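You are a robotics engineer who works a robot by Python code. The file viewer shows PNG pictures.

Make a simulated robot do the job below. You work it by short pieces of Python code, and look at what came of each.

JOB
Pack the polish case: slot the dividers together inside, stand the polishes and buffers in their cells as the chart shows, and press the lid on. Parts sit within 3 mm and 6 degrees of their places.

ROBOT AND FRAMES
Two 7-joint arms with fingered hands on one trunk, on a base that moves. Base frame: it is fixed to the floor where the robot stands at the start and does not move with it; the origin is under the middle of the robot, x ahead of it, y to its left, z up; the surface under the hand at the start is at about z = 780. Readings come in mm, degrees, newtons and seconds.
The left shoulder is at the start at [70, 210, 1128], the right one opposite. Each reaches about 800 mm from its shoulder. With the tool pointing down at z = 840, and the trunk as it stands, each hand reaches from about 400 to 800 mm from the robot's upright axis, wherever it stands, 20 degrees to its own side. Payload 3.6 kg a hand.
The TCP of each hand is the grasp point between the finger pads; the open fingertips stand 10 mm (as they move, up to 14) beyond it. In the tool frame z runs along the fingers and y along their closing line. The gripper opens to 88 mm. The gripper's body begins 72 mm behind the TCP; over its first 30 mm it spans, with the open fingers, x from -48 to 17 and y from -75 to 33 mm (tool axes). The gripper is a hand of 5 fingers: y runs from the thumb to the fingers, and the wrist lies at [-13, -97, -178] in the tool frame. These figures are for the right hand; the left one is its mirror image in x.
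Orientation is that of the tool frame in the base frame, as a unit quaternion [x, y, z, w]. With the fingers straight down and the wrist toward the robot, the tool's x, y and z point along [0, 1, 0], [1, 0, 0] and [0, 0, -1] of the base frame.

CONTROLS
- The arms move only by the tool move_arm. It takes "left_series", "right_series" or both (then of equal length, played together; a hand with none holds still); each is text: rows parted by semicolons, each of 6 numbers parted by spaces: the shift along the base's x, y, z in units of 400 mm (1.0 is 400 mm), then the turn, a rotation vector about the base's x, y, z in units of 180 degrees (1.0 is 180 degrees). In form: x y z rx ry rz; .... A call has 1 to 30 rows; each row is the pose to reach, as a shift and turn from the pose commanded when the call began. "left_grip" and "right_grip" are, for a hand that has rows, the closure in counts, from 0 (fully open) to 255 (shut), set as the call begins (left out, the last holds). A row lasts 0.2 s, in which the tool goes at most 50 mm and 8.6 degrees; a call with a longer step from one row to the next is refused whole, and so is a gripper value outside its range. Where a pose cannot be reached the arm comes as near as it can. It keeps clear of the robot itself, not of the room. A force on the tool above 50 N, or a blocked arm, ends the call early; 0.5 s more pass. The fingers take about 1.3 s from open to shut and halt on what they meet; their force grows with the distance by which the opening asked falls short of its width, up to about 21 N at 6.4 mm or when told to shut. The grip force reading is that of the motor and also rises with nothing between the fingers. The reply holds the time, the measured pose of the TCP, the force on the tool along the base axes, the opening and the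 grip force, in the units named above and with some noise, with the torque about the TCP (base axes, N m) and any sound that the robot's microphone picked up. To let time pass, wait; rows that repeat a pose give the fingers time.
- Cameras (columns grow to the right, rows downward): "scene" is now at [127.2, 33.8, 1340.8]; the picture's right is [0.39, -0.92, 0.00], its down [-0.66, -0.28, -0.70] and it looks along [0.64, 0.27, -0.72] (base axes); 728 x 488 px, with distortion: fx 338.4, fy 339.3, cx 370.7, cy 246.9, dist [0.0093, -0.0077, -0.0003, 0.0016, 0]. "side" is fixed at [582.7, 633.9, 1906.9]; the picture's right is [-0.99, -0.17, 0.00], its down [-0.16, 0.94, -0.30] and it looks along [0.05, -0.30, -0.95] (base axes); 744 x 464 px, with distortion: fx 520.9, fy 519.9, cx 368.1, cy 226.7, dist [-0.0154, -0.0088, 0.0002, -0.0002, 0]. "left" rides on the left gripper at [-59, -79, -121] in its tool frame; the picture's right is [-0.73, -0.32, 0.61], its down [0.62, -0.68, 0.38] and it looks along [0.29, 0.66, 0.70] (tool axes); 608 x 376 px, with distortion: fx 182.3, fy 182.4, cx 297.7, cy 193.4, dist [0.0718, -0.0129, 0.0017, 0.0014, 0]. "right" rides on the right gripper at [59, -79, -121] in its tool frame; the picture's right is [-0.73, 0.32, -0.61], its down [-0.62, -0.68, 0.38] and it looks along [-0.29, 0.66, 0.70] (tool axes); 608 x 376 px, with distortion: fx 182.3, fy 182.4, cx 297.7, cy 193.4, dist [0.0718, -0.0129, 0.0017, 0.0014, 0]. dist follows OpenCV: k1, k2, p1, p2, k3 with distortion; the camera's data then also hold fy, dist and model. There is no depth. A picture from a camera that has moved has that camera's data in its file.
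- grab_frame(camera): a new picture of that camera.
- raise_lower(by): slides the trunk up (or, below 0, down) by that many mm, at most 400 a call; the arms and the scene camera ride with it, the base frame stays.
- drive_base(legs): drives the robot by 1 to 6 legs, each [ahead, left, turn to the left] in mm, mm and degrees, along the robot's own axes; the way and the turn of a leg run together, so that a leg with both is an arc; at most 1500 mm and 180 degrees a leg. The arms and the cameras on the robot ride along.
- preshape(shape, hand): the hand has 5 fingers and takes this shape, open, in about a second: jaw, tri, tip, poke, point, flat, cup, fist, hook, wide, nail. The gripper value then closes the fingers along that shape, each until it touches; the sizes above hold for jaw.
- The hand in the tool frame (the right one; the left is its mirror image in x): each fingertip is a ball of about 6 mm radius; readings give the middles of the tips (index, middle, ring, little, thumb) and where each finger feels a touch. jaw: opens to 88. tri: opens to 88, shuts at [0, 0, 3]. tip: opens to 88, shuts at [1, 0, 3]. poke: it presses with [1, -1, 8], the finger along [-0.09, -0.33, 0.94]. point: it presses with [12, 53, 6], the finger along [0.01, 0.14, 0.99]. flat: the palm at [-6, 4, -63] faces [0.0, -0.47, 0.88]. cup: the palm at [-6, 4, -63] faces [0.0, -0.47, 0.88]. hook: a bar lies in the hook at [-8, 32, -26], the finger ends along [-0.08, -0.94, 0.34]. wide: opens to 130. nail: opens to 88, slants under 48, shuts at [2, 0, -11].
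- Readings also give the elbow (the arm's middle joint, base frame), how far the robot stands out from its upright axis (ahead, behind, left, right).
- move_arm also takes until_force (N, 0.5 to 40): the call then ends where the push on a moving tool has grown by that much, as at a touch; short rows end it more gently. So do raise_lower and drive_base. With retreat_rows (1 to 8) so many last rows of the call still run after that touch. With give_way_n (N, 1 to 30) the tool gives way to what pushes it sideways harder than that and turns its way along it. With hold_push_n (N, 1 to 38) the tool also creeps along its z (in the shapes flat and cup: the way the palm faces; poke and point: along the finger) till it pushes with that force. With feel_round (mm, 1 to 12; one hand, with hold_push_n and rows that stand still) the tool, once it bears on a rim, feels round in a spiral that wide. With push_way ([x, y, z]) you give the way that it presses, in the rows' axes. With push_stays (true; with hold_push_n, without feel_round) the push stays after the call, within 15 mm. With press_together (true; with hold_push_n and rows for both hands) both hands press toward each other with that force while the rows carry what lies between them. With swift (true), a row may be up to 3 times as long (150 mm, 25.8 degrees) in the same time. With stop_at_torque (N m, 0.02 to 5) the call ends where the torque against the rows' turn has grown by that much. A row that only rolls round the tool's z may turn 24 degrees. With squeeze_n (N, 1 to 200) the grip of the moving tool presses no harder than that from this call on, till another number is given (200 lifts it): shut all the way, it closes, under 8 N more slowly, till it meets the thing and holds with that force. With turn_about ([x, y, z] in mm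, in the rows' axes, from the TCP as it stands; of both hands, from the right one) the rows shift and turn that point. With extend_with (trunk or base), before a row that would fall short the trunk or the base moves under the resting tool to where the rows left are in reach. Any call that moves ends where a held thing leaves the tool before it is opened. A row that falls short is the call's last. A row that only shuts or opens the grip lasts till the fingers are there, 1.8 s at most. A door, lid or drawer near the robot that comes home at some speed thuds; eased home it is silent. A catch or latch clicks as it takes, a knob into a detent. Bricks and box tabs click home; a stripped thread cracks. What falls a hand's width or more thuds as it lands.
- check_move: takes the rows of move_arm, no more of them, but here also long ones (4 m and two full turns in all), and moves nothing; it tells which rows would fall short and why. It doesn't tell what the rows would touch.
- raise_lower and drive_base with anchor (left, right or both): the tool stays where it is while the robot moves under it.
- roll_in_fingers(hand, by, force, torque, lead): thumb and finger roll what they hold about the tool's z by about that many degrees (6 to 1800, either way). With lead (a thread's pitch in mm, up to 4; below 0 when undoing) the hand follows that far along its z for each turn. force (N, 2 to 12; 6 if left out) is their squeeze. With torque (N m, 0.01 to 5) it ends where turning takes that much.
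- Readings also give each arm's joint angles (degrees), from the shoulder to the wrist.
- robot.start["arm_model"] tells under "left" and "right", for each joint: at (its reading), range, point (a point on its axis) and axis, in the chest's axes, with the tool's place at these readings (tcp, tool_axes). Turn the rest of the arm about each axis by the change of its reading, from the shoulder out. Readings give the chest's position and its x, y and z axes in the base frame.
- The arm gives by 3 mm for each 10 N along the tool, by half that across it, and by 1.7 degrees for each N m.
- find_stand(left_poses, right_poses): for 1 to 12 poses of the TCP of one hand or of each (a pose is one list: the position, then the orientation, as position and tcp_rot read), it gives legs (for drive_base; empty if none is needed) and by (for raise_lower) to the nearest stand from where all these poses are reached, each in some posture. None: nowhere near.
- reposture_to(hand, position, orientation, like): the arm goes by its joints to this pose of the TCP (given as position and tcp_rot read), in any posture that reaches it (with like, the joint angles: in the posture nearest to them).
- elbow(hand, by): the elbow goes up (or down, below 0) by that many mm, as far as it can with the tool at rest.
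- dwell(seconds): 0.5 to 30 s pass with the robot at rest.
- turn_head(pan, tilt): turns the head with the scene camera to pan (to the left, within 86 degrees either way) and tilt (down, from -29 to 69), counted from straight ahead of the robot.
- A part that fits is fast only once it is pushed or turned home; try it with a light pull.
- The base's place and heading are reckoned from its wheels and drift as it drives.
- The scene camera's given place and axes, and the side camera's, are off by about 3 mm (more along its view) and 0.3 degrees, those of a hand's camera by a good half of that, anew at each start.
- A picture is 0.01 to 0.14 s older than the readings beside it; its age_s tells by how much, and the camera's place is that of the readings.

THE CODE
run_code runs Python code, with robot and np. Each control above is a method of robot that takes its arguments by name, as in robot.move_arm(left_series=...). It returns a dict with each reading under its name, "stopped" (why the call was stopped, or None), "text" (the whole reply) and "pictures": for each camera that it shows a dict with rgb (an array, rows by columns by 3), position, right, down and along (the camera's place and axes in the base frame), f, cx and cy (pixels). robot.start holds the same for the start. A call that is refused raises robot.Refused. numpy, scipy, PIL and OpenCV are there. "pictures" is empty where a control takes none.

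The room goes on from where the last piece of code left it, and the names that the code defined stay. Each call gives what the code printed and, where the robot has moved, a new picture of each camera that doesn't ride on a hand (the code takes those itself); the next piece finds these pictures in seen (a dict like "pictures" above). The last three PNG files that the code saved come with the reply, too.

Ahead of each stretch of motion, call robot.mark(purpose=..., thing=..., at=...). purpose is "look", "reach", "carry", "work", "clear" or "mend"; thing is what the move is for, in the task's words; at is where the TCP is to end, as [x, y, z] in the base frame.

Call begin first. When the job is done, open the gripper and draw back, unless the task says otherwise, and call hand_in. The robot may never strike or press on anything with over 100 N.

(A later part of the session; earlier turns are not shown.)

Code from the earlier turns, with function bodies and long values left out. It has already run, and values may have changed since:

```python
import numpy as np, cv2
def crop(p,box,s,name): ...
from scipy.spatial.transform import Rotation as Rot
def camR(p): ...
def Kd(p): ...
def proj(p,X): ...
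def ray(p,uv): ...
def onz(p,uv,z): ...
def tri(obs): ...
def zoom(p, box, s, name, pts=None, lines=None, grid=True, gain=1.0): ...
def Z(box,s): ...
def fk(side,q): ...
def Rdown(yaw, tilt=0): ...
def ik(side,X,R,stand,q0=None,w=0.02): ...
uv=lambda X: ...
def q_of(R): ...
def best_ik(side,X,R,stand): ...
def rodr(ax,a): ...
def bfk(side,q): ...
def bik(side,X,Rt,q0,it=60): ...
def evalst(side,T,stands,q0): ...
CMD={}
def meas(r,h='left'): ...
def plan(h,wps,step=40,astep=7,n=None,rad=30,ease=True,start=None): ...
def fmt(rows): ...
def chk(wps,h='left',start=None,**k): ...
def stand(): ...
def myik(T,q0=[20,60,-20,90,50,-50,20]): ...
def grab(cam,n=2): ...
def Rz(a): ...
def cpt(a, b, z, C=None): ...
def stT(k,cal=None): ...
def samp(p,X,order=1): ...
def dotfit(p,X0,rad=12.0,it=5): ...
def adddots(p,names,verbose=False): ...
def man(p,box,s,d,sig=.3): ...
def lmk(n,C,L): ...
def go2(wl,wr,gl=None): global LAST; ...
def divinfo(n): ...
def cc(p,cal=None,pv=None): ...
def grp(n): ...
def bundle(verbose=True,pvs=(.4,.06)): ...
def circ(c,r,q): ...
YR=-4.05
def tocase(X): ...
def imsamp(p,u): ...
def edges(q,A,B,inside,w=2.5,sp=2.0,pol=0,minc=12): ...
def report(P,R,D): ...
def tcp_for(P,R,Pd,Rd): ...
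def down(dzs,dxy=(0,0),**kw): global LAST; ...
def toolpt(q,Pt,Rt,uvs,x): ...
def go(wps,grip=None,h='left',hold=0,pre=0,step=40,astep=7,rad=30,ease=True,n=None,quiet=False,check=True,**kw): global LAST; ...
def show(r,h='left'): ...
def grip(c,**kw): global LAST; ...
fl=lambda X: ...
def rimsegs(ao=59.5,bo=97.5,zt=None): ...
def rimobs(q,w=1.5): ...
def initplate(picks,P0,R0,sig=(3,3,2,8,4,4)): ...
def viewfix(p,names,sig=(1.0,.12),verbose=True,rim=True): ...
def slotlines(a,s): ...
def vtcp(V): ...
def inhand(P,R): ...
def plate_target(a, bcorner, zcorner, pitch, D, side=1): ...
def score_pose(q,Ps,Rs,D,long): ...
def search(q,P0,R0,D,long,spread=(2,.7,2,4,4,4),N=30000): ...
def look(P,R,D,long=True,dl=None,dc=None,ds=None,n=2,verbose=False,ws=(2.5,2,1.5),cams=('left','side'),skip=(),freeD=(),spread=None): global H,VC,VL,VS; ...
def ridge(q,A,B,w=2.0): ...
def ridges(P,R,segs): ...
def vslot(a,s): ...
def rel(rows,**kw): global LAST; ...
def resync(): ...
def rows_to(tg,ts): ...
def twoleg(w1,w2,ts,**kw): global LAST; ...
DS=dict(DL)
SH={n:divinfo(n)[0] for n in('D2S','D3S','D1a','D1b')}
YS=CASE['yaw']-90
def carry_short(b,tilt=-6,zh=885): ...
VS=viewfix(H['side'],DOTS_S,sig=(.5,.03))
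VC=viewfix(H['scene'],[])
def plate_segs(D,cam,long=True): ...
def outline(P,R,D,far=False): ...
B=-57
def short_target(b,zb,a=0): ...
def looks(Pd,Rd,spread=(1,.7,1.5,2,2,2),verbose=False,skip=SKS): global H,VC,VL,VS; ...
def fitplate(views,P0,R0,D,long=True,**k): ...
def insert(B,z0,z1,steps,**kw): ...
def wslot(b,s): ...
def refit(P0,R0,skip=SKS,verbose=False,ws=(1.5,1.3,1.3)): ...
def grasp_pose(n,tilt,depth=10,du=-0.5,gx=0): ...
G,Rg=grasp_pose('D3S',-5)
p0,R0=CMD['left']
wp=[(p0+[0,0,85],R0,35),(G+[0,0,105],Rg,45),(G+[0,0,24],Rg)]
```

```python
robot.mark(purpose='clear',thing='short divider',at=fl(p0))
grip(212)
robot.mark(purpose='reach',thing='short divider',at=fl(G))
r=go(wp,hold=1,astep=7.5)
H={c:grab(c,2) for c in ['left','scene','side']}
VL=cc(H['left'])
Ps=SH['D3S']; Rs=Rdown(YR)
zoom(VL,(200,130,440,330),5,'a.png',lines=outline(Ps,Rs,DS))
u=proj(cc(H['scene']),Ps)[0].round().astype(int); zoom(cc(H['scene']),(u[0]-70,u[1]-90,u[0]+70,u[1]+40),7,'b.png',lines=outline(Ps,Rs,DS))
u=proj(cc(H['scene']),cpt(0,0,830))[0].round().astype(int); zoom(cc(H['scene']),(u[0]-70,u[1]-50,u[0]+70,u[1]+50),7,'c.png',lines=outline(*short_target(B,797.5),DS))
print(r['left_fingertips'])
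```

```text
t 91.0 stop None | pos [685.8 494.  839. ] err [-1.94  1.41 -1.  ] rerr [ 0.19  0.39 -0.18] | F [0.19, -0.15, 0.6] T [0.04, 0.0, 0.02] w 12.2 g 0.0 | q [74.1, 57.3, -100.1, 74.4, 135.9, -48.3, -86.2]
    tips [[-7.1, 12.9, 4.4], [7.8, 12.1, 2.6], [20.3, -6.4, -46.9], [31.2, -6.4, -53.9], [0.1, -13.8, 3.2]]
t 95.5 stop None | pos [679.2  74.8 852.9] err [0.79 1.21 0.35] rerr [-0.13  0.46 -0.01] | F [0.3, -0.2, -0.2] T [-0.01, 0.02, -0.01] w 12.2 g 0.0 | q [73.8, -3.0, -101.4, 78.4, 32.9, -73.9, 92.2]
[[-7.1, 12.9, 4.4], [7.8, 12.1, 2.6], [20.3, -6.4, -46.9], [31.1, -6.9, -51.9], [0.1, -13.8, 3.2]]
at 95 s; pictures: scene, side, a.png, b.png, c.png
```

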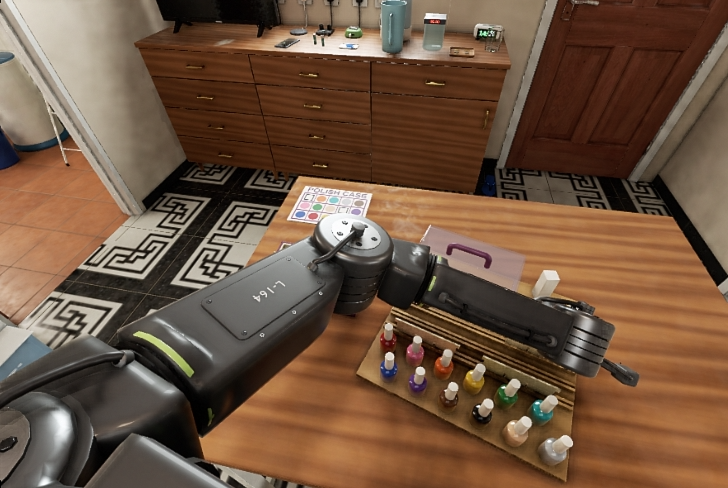

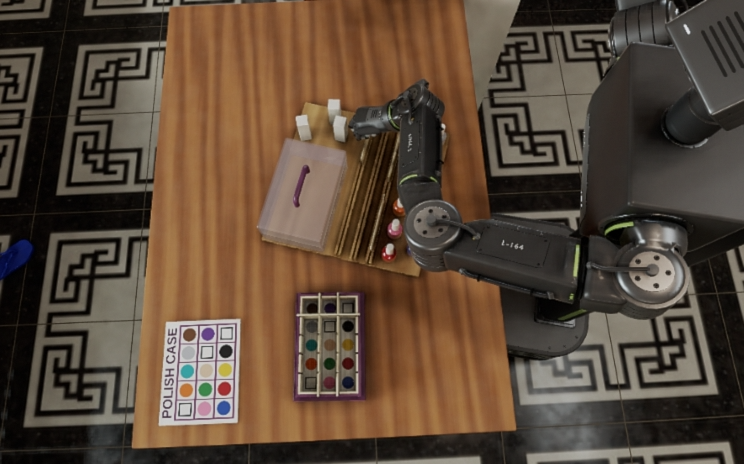

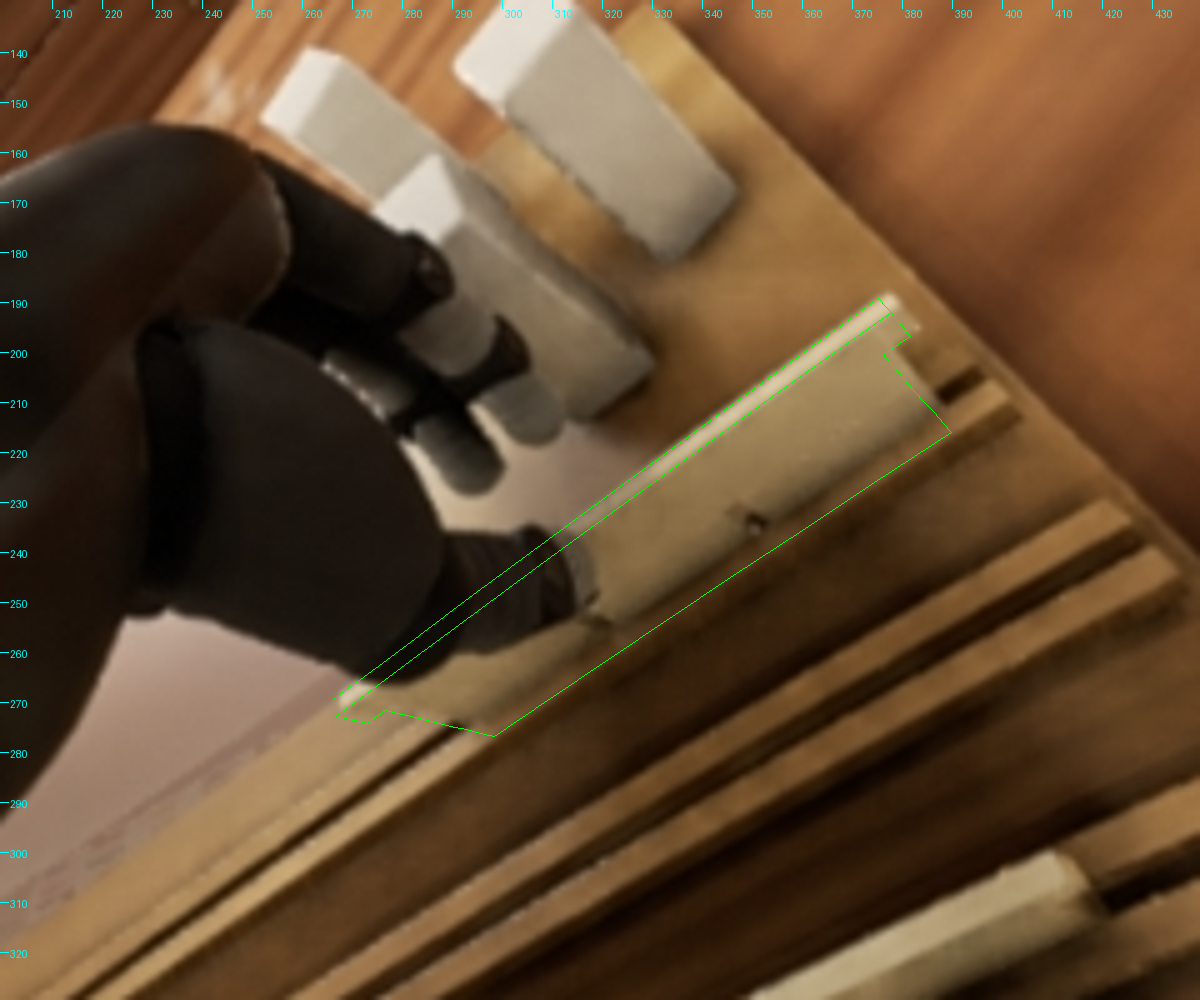

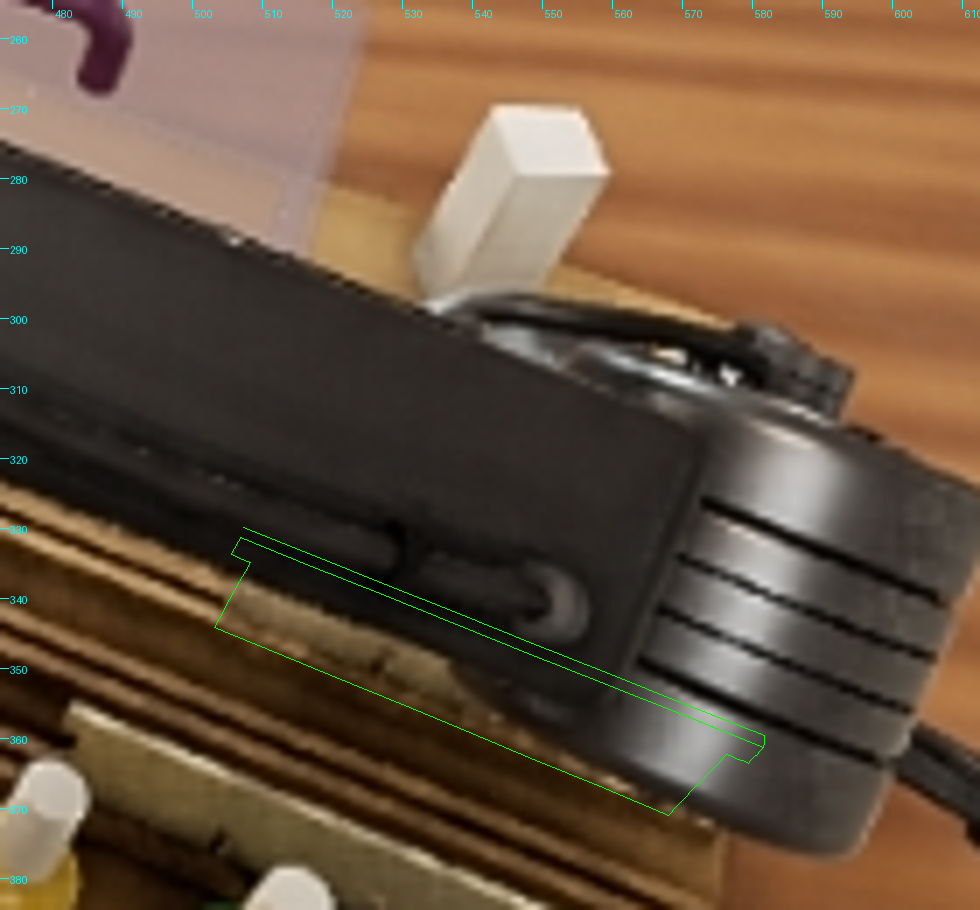

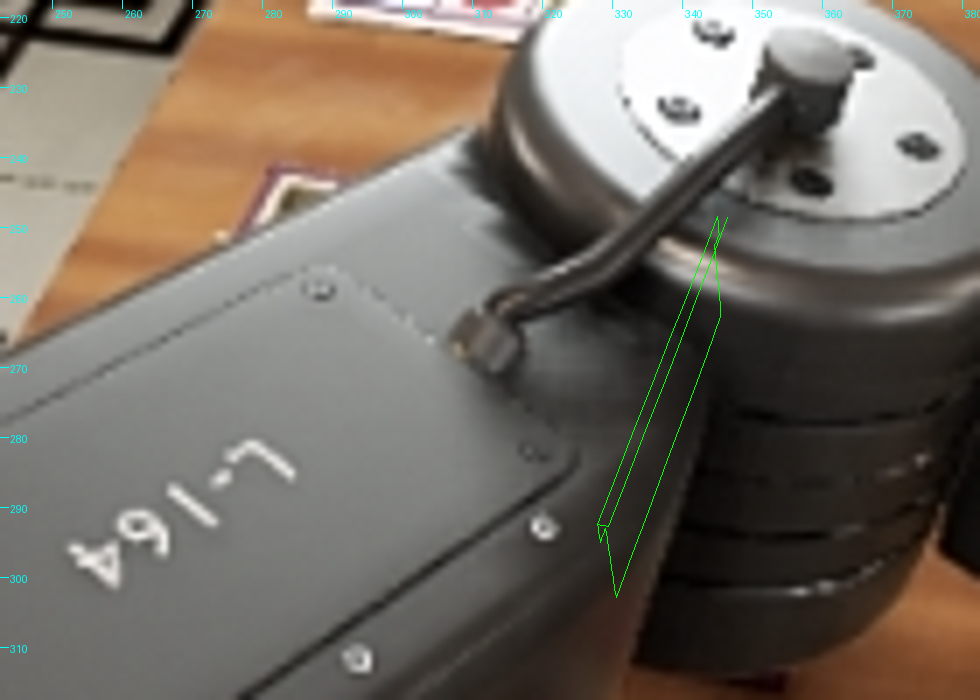

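```python
Rg=Rdown(YR+3,-5); G=G+Rz(YR)@[0,-1,0]
r=go([(G,Rg)],n=4)
r=grip(255,squeeze_n=9)
HG=grab('left',2); zoom(cc(HG),(200,130,440,330),5,'a.png',lines=outline(Ps,Rs,DS))
```

```text
t 96.6 stop None | pos [679.1  73.3 828.1] err [ 0.76  0.71 -0.45] rerr [ 0.05  0.46 -0.  ] | F [0.3, 0.1, 0.5] T [0.0, -0.02, -0.01] w 12.2 g 0.2 | q [65.7, -4.3, -96.2, 73.9, 25.0, -76.0, 90.0]
t 97.6 stop None | pos [679.3  73.4 828.1] err [ 0.96  0.81 -0.45] rerr [-0.03  0.38 -0.01] | F [-0.2, -0.05, 0.18] T [-0.04, -0.01, 0.02] w 0.1 g 9.1 | q [65.7, -4.4, -96.2, 73.9, 24.9, -76.1, 90.1]
    left_touch [[-7.3, 0.7, 5.1], [7.3, 2.2, 2.9], None, None, [0.4, -1.8, 2.8]]
    tips [[-7.4, 5.1, 4.2], [7.6, 5.0, 3.2], [21.1, -5.3, -48.0], [29.8, -7.0, -53.2], [0.7, -5.6, 3.3]]
at 98 s; pictures: scene, side, a.png
```

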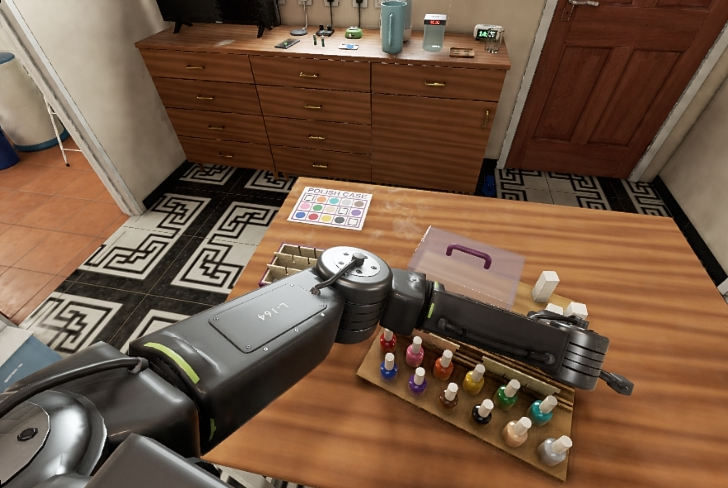

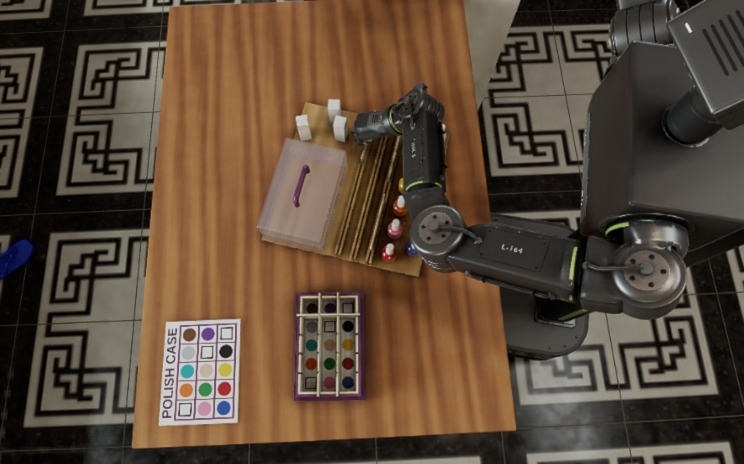

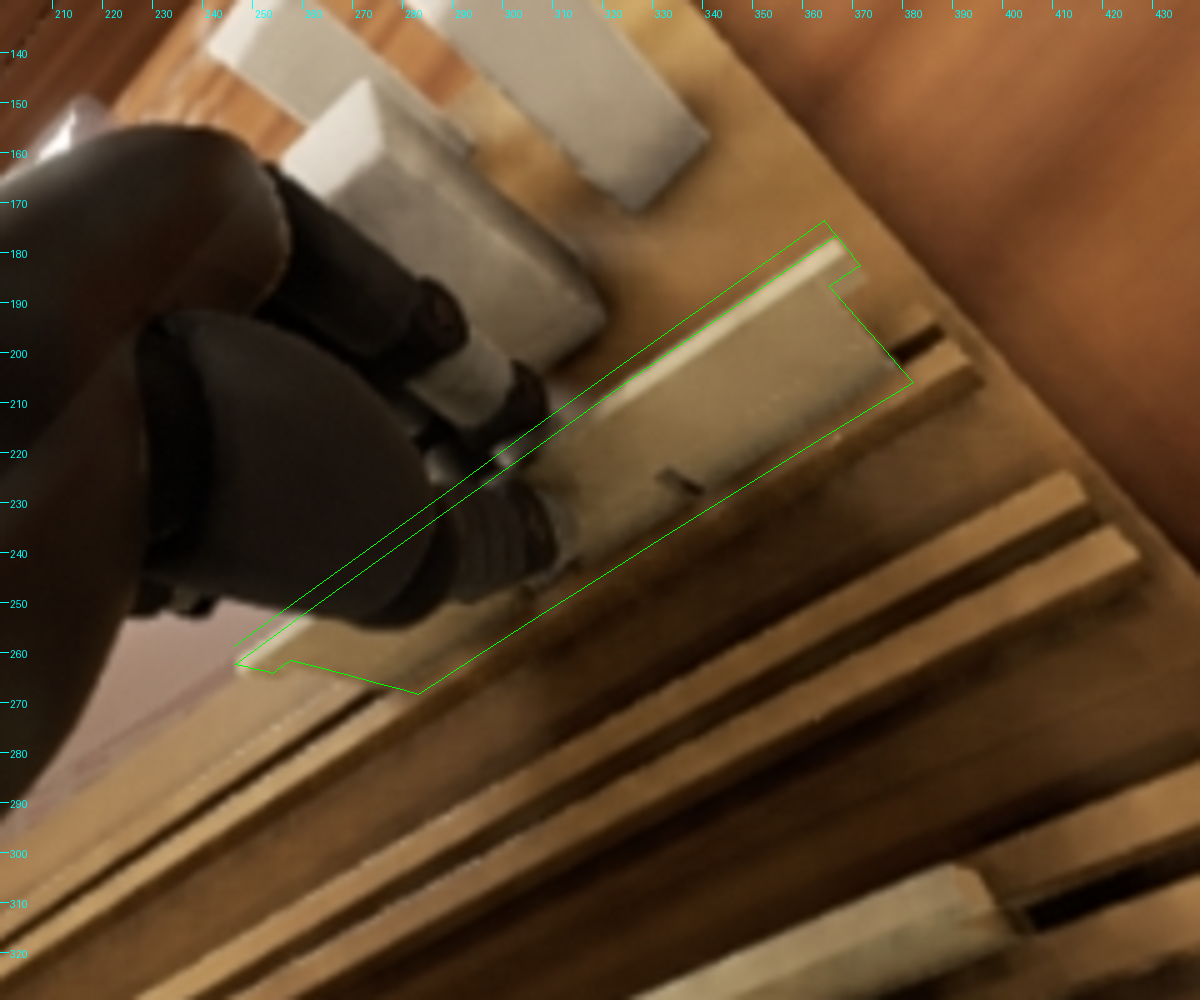

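```python
def carry_short(b,tilt=-5.5,zh=888,dyaw=3,ga=0,lift=100):
    T=cpt(ga,b,zh); p0,R0=CMD['left']; Rh=Rdown(YS+dyaw,tilt)
    robot.mark(purpose='carry',thing='short divider',at=fl(cpt(ga,b,836)))
    wp=[(p0+[0,0,lift],R0,30),(T+[0,0,40],Rh,25),(T,Rh)]
    r=go(wp,hold=2,astep=7.5); print(r['left_fingertips']); return T
B=-19
DOTS_L=['yellow','red','beige','blue']; DOTS_S=['black','yellow']
T=carry_short(B)
def from_hand(pos,rv):
    p,Rr=CMD['left']; return p+[.7,0,0]+Rr@np.array(pos,float),Rr@Rot.from_rotvec(np.radians(rv)).as_matrix()
P,R=looks(*from_hand([0,-.2,-4],[5.5,0,3]),spread=(1,.7,2,2,2,2))
```

```text
t 102.1 stop None | pos [681.4 531.4 888.1] err [-0.65  0.79  0.1 ] rerr [0.15 0.33 0.21] | F [-0.02, 0.11, -0.24] T [0.03, -0.02, -0.01] w 0.1 g 9.1 | q [78.6, 61.3, -97.7, 73.0, 134.8, -59.4, -83.9]
    left_touch [[-7.0, 1.3, 4.1], [6.9, 2.0, 2.2], None, None, [-1.2, -2.1, 3.4]]
[[-6.9, 3.0, 4.2], [7.6, 5.0, 3.2], [22.3, -4.5, -55.6], [30.7, -3.7, -59.0], [-0.5, -5.3, 2.8]]
left 1 dots 146 rim pv [-1.74 -0.95  0.34  0.   -0.05 -0.02] rms 0.1 0.09
scene 0 dots 60 rim pv [-0.   -0.06  0.17  0.02  0.   -0.01] rms None 0.2
side 0 dots 51 rim pv [ 0.03 -0.08  0.02 -0.01 -0.    0.  ] rms None 0.1
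search [-2.02 -0.47 -2.53  0.55  1.99 -0.62] 12.84
bottom corners (a,b,z):  [[-57.76, -17.89, 849.34], [59.23, -17.47, 851.66], [-0.13, -18.33, 894.27]] rot vs ideal (x,y,z tool) [ 0.85  1.14 -0.21]
in tool [ 0.33  0.81 -6.12] [6.1  1.3  3.06] {'Le': 63.53, 'Lb': 58.51, 'H': 43.78, 'He': 8.7, 't': 1.68}
vision tcp-cmd [ 0.76  0.53 -0.76] [0.12 0.13 0.16] | plate in hand [-0.96  0.31 -7.03] [6.17 1.12 3.  ]
at 102 s; pictures: scene, side, a.png, b.png
```

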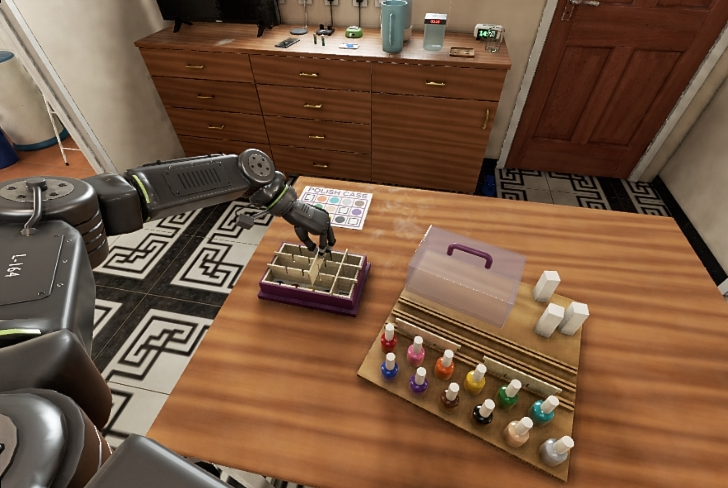

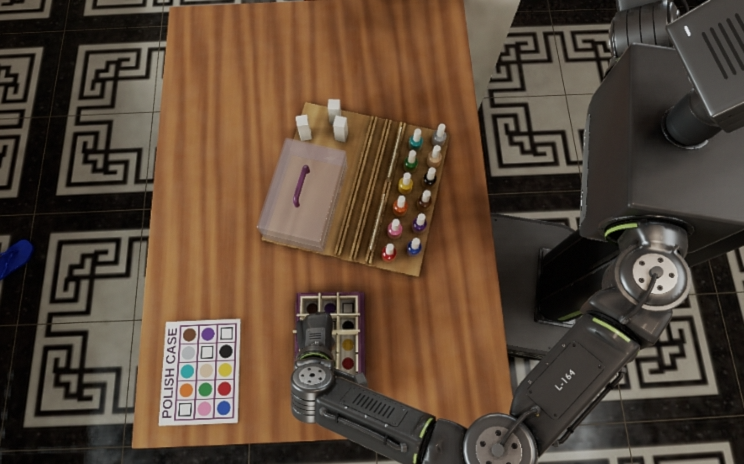

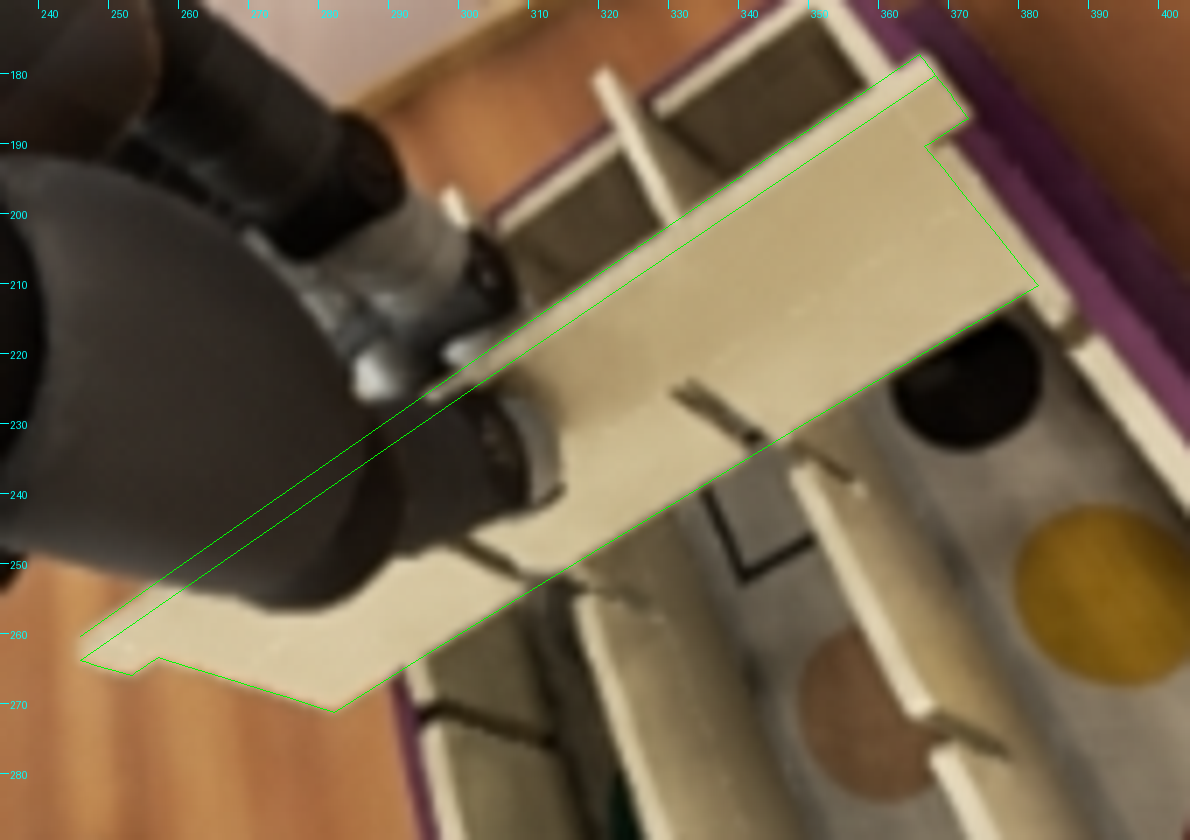

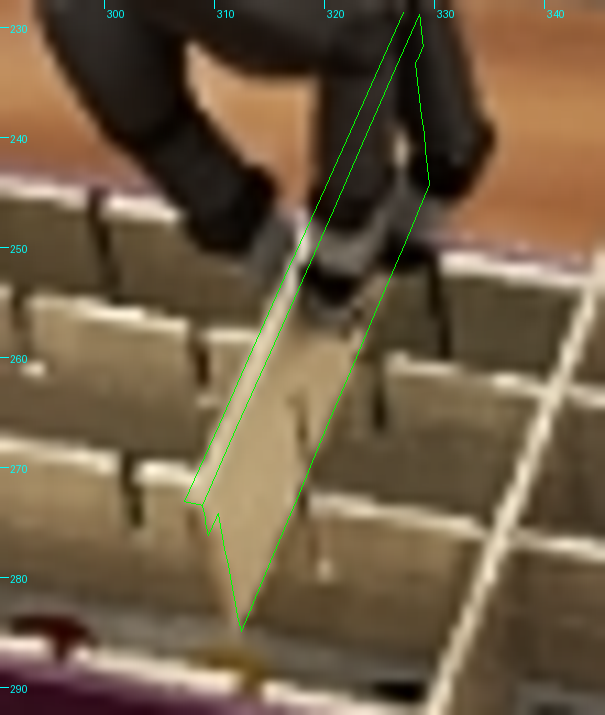

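```python
w=tcp_for(P,R,*short_target(B,833.5))
r=go([w],n=4,hold=1); print(r['left_fingertips'])
P,R=looks(*short_target(B,833.5),spread=None)
```

```text
t 103.4 stop None | pos [683.5 531.4 870.4] err [ 1.31  1.55 -0.62] rerr [0.4  0.18 0.14] | F [-0.5, -0.2, -0.8] T [-0.03, 0.05, -0.04] w 0.1 g 8.4 | q [75.8, 59.7, -96.9, 70.1, 136.3, -59.6, -86.2]
    left_touch [[-6.6, 1.2, 4.2], [7.2, 2.1, 2.6], None, None, [-0.6, -2.3, 3.5]]
[[-7.3, 4.5, 3.9], [7.6, 5.0, 3.2], [22.3, -4.5, -55.6], [30.7, -3.7, -59.0], [-0.5, -5.3, 2.8]]
left 1 dots 148 rim pv [-2.01 -1.17  0.93 -0.01 -0.04  0.04] rms 0.06 0.09
scene 0 dots 58 rim pv [-0.05 -0.07  0.19  0.02  0.   -0.02] rms None 0.19
side 0 dots 51 rim pv [ 0.03 -0.09  0.02 -0.01 -0.    0.  ] rms None 0.1
bottom corners (a,b,z):  [[-59.41, -19.33, 833.51], [57.57, -17.95, 835.59], [-1.7, -18.69, 878.33]] rot vs ideal (x,y,z tool) [ 0.06  1.02 -0.67]
in tool [-3.44  0.84 -7.81] [5.91 2.16 2.37] {'Le': 63.53, 'Lb': 58.51, 'H': 43.78, 'He': 8.7, 't': 1.68}
vision tcp-cmd [ 0.61  0.4  -0.29] [ 0.3  -0.08  0.25] | plate in hand [-2.46 -0.12 -7.61] [6.07 1.93 2.47]
at 103 s; pictures: scene, side, a.png, b.png
```

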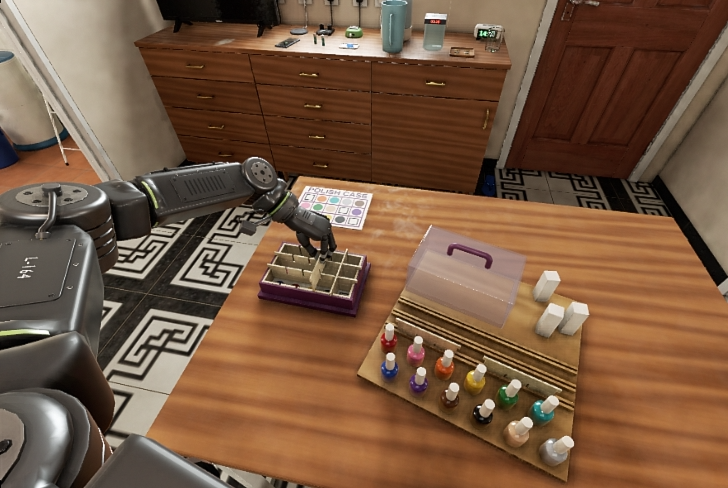

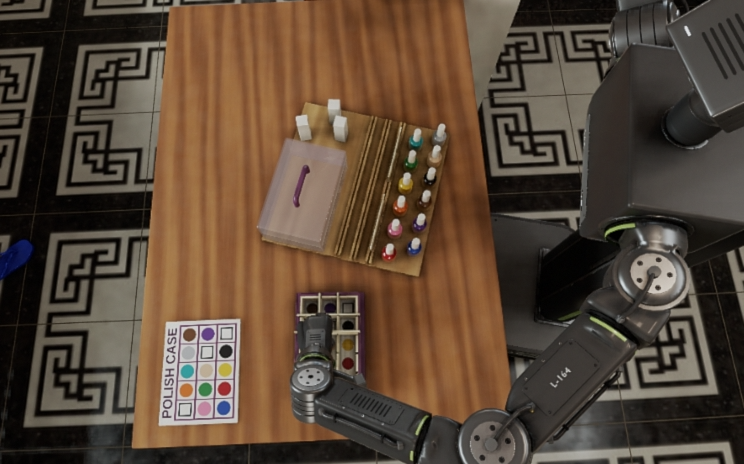

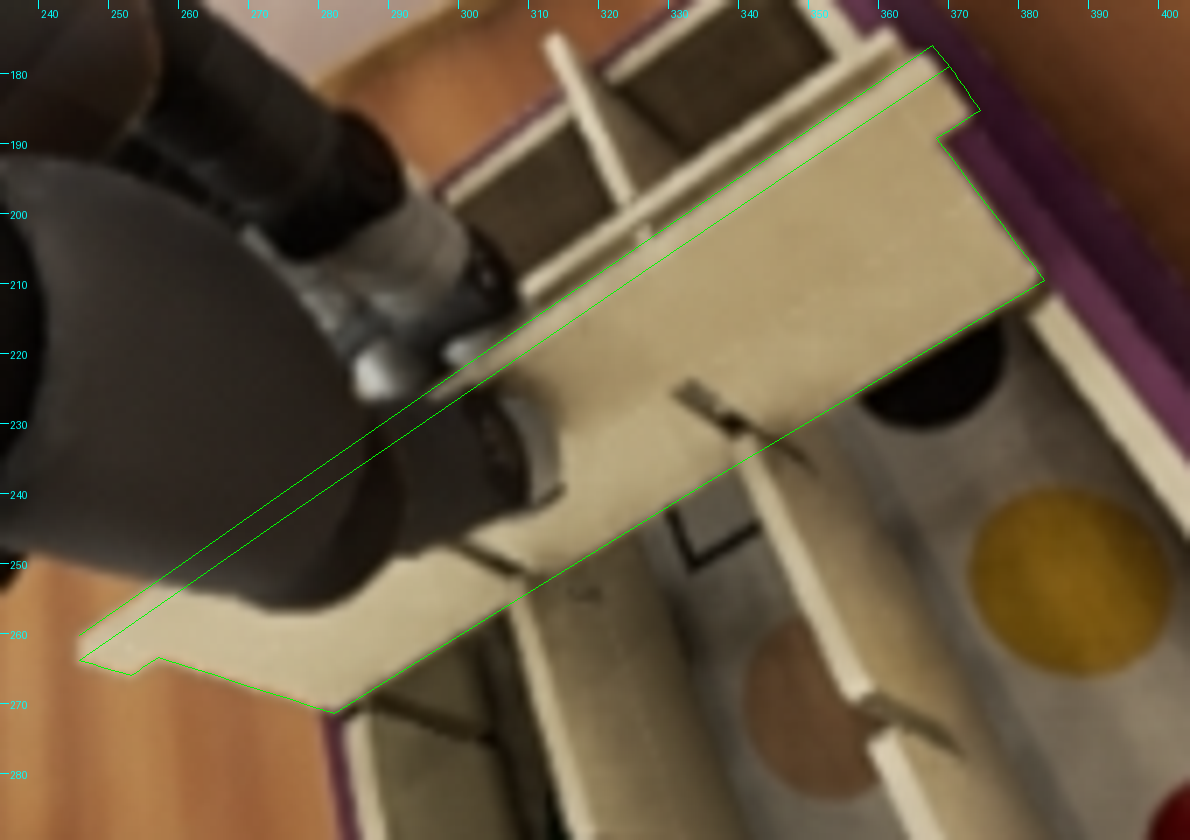

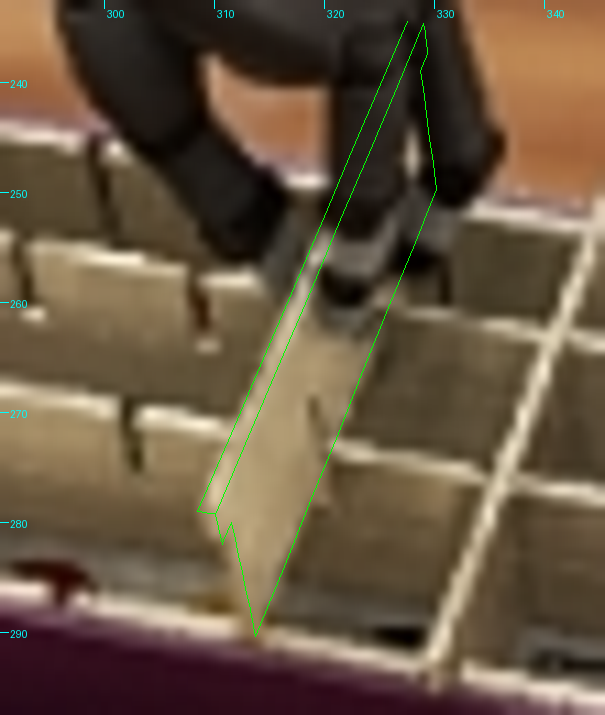

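```python
def from_vis(pos,rv):
    p,Rr=vtcp(VL); return p+Rr@np.array(pos,float),Rr@Rot.from_rotvec(np.radians(rv)).as_matrix()
IH=([-0.96,0.31,-7.03],[6.17,1.12,3.0])
P1,R1=from_vis(*IH); report(P1,R1,DS)
zoom(VL,(235,170,405,290),7,'c.png',lines=outline(P1,R1,DS))
P,R=refit(P1,R1,skip=[('left','ear-1')],ws=(1.2,1.0,1.0),verbose=True)
```

```text
bottom corners (a,b,z):  [[-58.51, -19.09, 833.75], [58.51, -18.89, 834.23], [-0.18, -19.1, 877.77]] rot vs ideal (x,y,z tool) [ 0.13  0.24 -0.1 ]
in tool [-1.94  1.27 -7.24] [6.01 1.35 2.91] {'Le': 63.53, 'Lb': 58.51, 'H': 43.78, 'He': 8.7, 't': 1.68}
   left topfar 29 med -0.10 mad 0.00
   left topnear 28 med -0.10 mad 0.10
   left topfar 4 med 0.01 mad 0.05
   left bot 18 med -0.08 mad 0.10
   left bot 13 med 0.01 mad 0.10
   left bot 14 med 0.01 mad 0.00
   left earb-1 2 med -0.09 mad 0.00
   left end1 11 med 0.00 mad 0.10
   left ear1 2 med -0.10 mad 0.00
   left earb1 2 med -0.05 mad 0.05
   left slot-19 4 med 0.01 mad 0.05
   left slot-19 4 med -0.26 mad 0.10
   left slot19 4 med -0.24 mad 0.10
   left slot19 4 med -0.51 mad 0.00
   side topfar 10 med -0.30 mad 0.00
   side topfar 2 med -0.05 mad 0.05
   side low 8 med -0.09 mad 0.00
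   side tip1 2 med -0.30 mad 0.00
   scene topnear 9 med -0.00 mad 0.00
   scene topfar 11 med 0.00 mad 0.00
   scene botfar 8 med -0.01 mad 0.05
   scene botfar2 5 med -0.11 mad 0.00
   scene endn 5 med 0.30 mad 0.10
   left topfar 29 med -0.10 mad 0.00
   left topnear 28 med -0.10 mad 0.10
   left topfar 4 med -0.00 mad 0.05
   left bot 18 med -0.11 mad 0.10
   left bot 13 med 0.09 mad 0.10
   left bot 14 med -0.00 mad 0.00
   left earb-1 2 med -0.10 mad 0.00
   left end1 11 med -0.00 mad 0.10
   left ear1 2 med -0.10 mad 0.00
   left earb1 2 med -0.05 mad 0.05
   left slot-19 4 med -0.00 mad 0.05
   left slot-19 4 med -0.25 mad 0.10
   left slot19 4 med -0.25 mad 0.10
   left slot19 4 med -0.50 mad 0.00
   side topfar 10 med -0.30 mad 0.00
   side topfar 2 med -0.05 mad 0.05
   side low 8 med -0.10 mad 0.00
   side tip1 2 med -0.30 mad 0.00
   scene topnear 9 med 0.00 mad 0.00
   scene topfar 11 med -0.00 mad 0.00
   scene botfar 8 med 0.00 mad 0.05
   scene botfar2 5 med -0.10 mad 0.00
   scene endn 5 med 0.30 mad 0.10
bottom corners (a,b,z):  [[-58.48, -19.15, 833.66], [58.53, -18.79, 834.29], [-0.21, -19.06, 877.76]] rot vs ideal (x,y,z tool) [ 0.11  0.31 -0.18]
in tool [-1.96  1.23 -7.23] [5.99 1.43 2.83] {'Le': 63.53, 'Lb': 58.51, 'H': 43.78, 'He': 8.7, 't': 1.68}
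vision tcp-cmd [ 0.61  0.4  -0.29] [ 0.3  -0.08  0.25] | plate in hand [-0.98  0.27 -7.02] [6.14 1.19 2.92]
at 103 s; pictures: c.png, a.png, b.png
```

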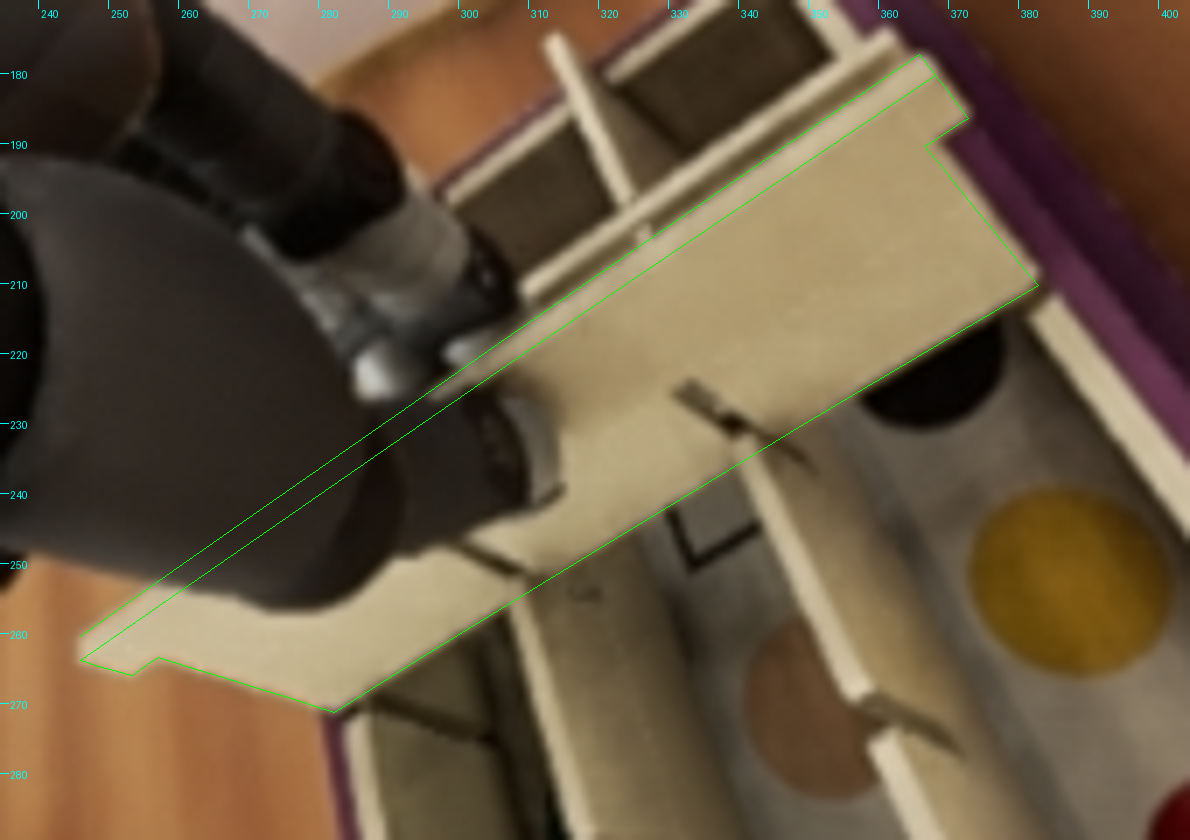

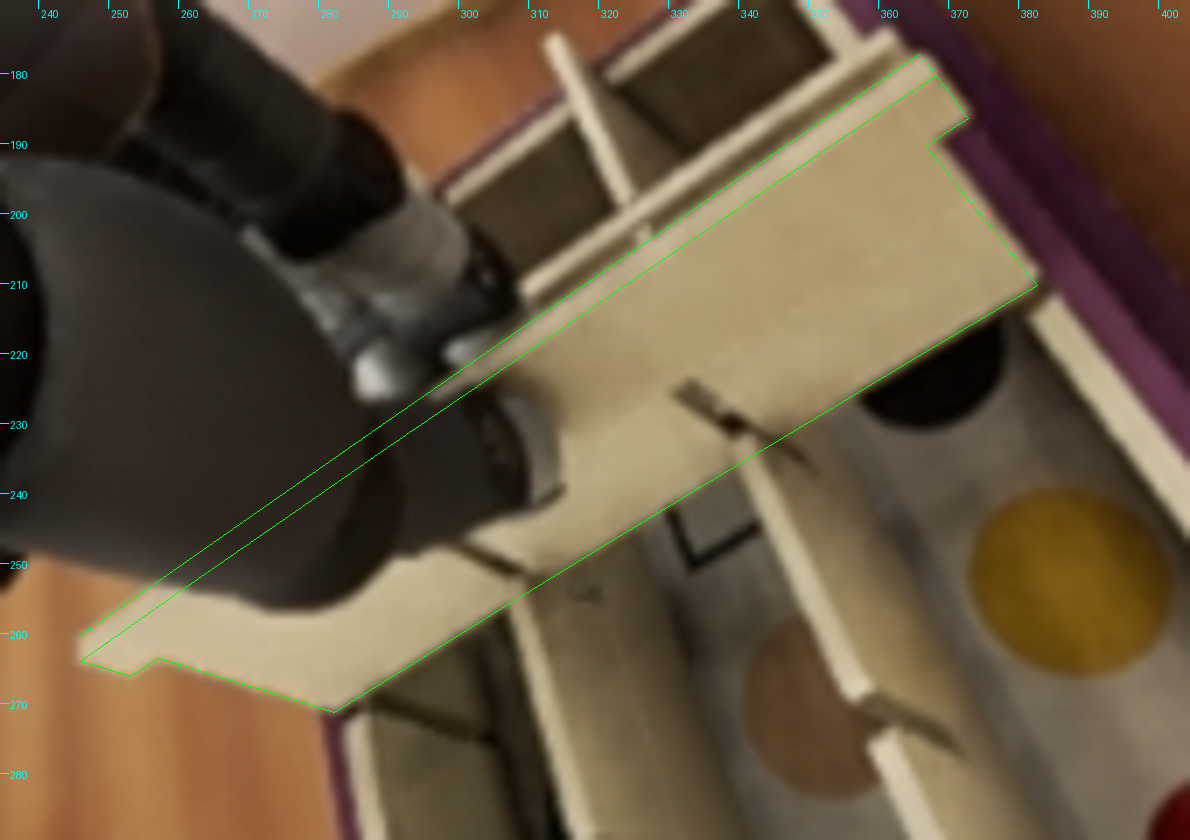

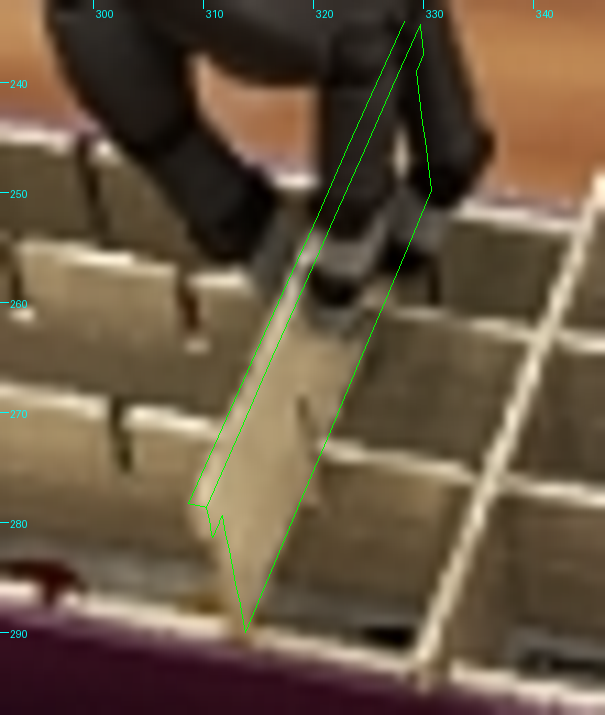

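```python
def quick(IH,skip=[('left','ear-1')],fit=True):
    global H,VL,VC,VS
    H={c:grab(c,2) for c in ['left','scene','side']}
    VL=viewfix(H['left'],DOTS_L); VC=viewfix(H['scene'],[],verbose=False); VS=viewfix(H['side'],DOTS_S,sig=(.3,.02),verbose=False)
    P1,R1=from_vis(*IH)
    if not fit:
        report(P1,R1,DS); zoom(VL,(235,170,405,290),7,'a.png',lines=outline(P1,R1,DS)); return P1,R1
    return refit(P1,R1,skip=skip,ws=(1.2,1.0,1.0))
r=rel([(0,0,d) for d in (1.5,3,4.5,6,8,10)],until_force=2.5)
P,R=quick(IH)
```

```text
t 105.1 stop None | pos [680.7 531.9 861.4] err [-1.49  2.05  0.38] rerr [0.53 0.08 0.26] | F [-0.1, -0.2, 0.2] T [-0.01, -0.04, 0.06] w 0.1 g 8.8 | q [74.5, 59.1, -96.6, 69.2, 136.6, -59.0, -87.3]
    left_touch [[-8.5, 0.8, 4.4], [7.6, 2.6, 3.0], None, None, [-0.5, -2.7, 2.4]]
    tips [[-8.1, 4.3, 3.9], [7.0, 5.0, 3.1]] [-0.2, -6.1, 2.7]
left 1 dots 152 rim pv [-1.99 -0.95  2.02 -0.02 -0.02  0.07] rms 0.1 0.1
bottom corners (a,b,z):  [[-59.49, -18.83, 824.14], [57.52, -18.83, 825.08], [-1.33, -18.84, 868.39]] rot vs ideal (x,y,z tool) [ 0.01  0.46 -0.  ]
in tool [-0.44  2.03 -6.81] [5.78 1.44 3.13] {'Le': 63.53, 'Lb': 58.51, 'H': 43.78, 'He': 8.7, 't': 1.68}
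vision tcp-cmd [0.5  0.2  0.26] [ 0.37 -0.05  0.28] | plate in hand [-1.94 -0.19 -7.13] [5.96 1.35 3.14]
at 105 s; pictures: scene, side, a.png, b.png
```

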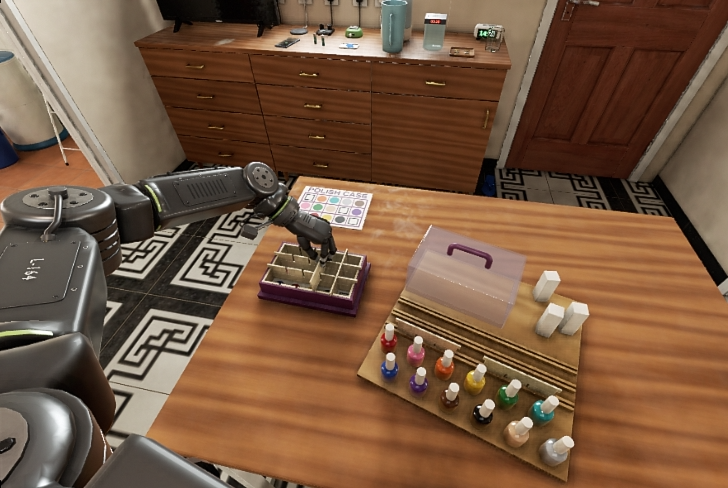

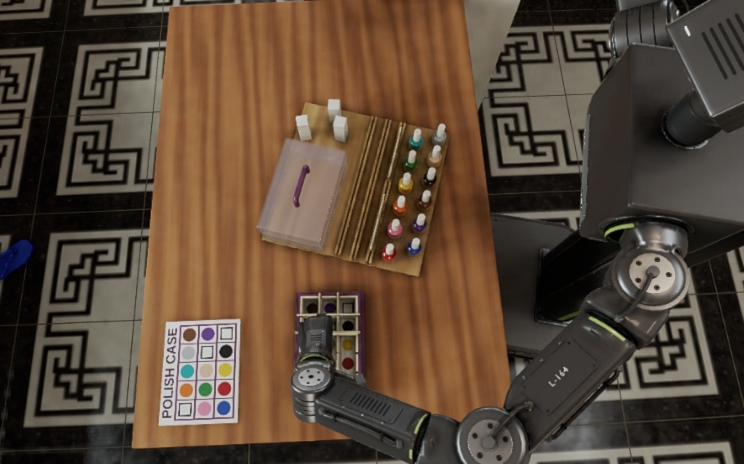

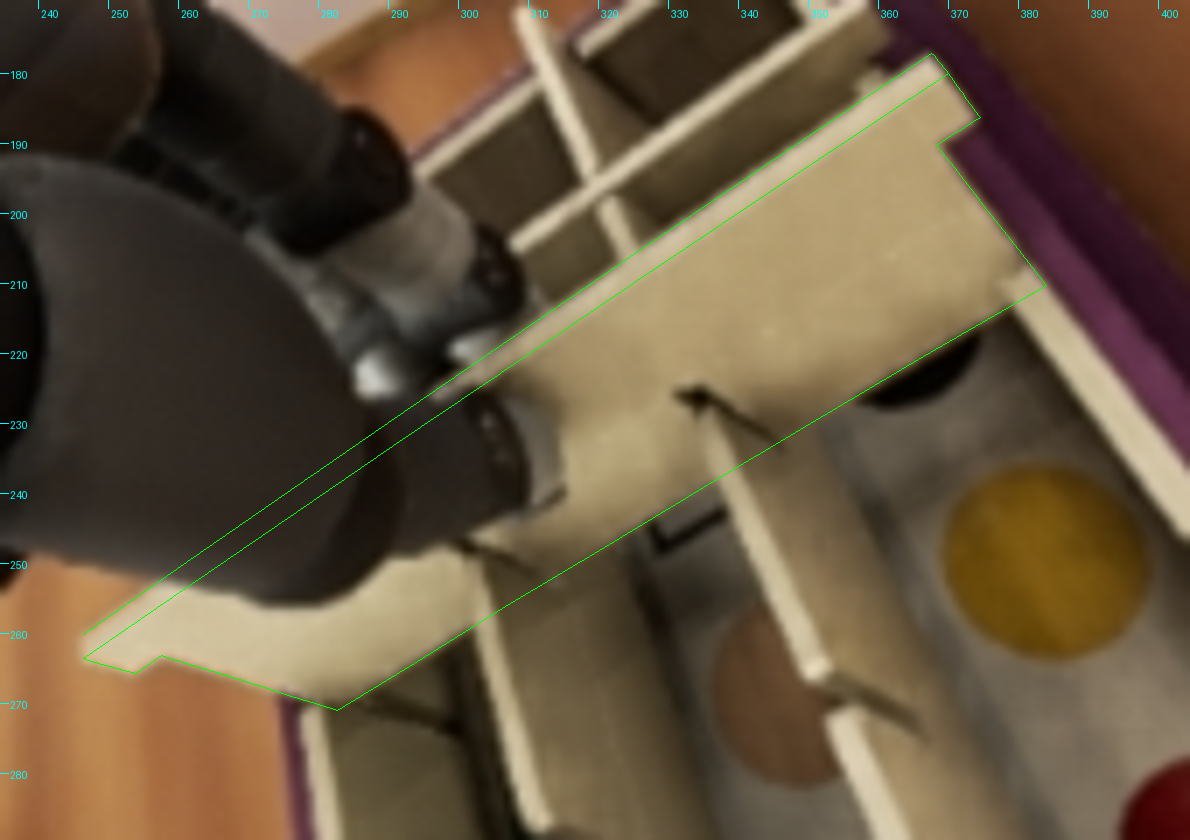

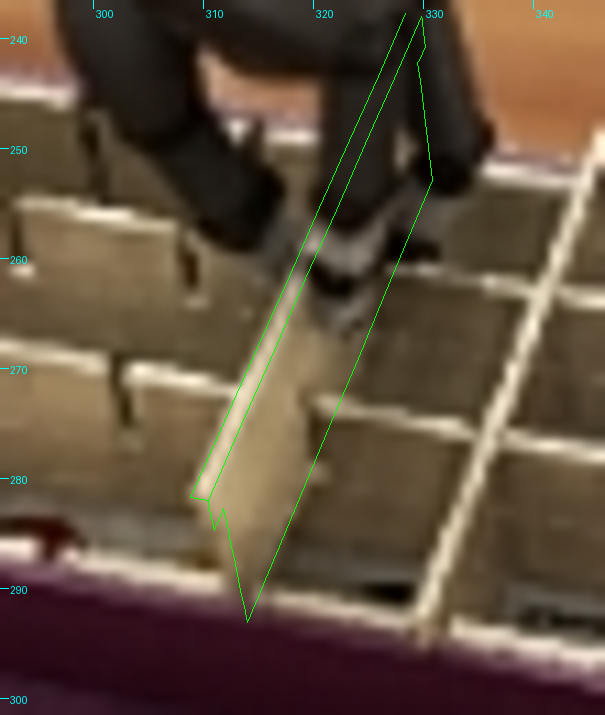

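```python
r=rel([(.3,0,d) for d in (3,7,11,15,19,23,25.5,27,28,29)],until_force=3.5)
P,R=quick(IH,fit=False)
```

```text
t 107.3 stop None | pos [682.4 531.  833.1] err [-0.09  1.09  1.08] rerr [0.53 0.08 0.26] | F [0.3, 0.7, 3.5] T [-0.03, -0.01, -0.02] w 0.1 g 8.8 | q [70.4, 56.8, -95.3, 65.3, 137.5, -58.1, -90.7]
    left_touch [[-8.5, 1.1, 3.4], [6.7, 0.6, 3.3], None, None, [-1.5, -1.9, 2.7]]
    tips [[-8.1, 4.3, 3.9], [7.0, 5.0, 3.1]] [-1.1, -6.5, 1.7]
left 1 dots 173 rim pv [-1.02 -1.51  0.89 -0.06  0.01  0.03] rms 0.05 0.11
bottom corners (a,b,z):  [[-58.52, -19.3, 796.74], [58.49, -19.08, 797.34], [-0.24, -19.32, 840.82]] rot vs ideal (x,y,z tool) [ 0.18  0.29 -0.11]
in tool [-0.84  1.38 -7.61] [5.95 1.29 3.01] {'Le': 63.53, 'Lb': 58.51, 'H': 43.78, 'He': 8.7, 't': 1.68}
at 107 s; pictures: scene, side, a.png
```

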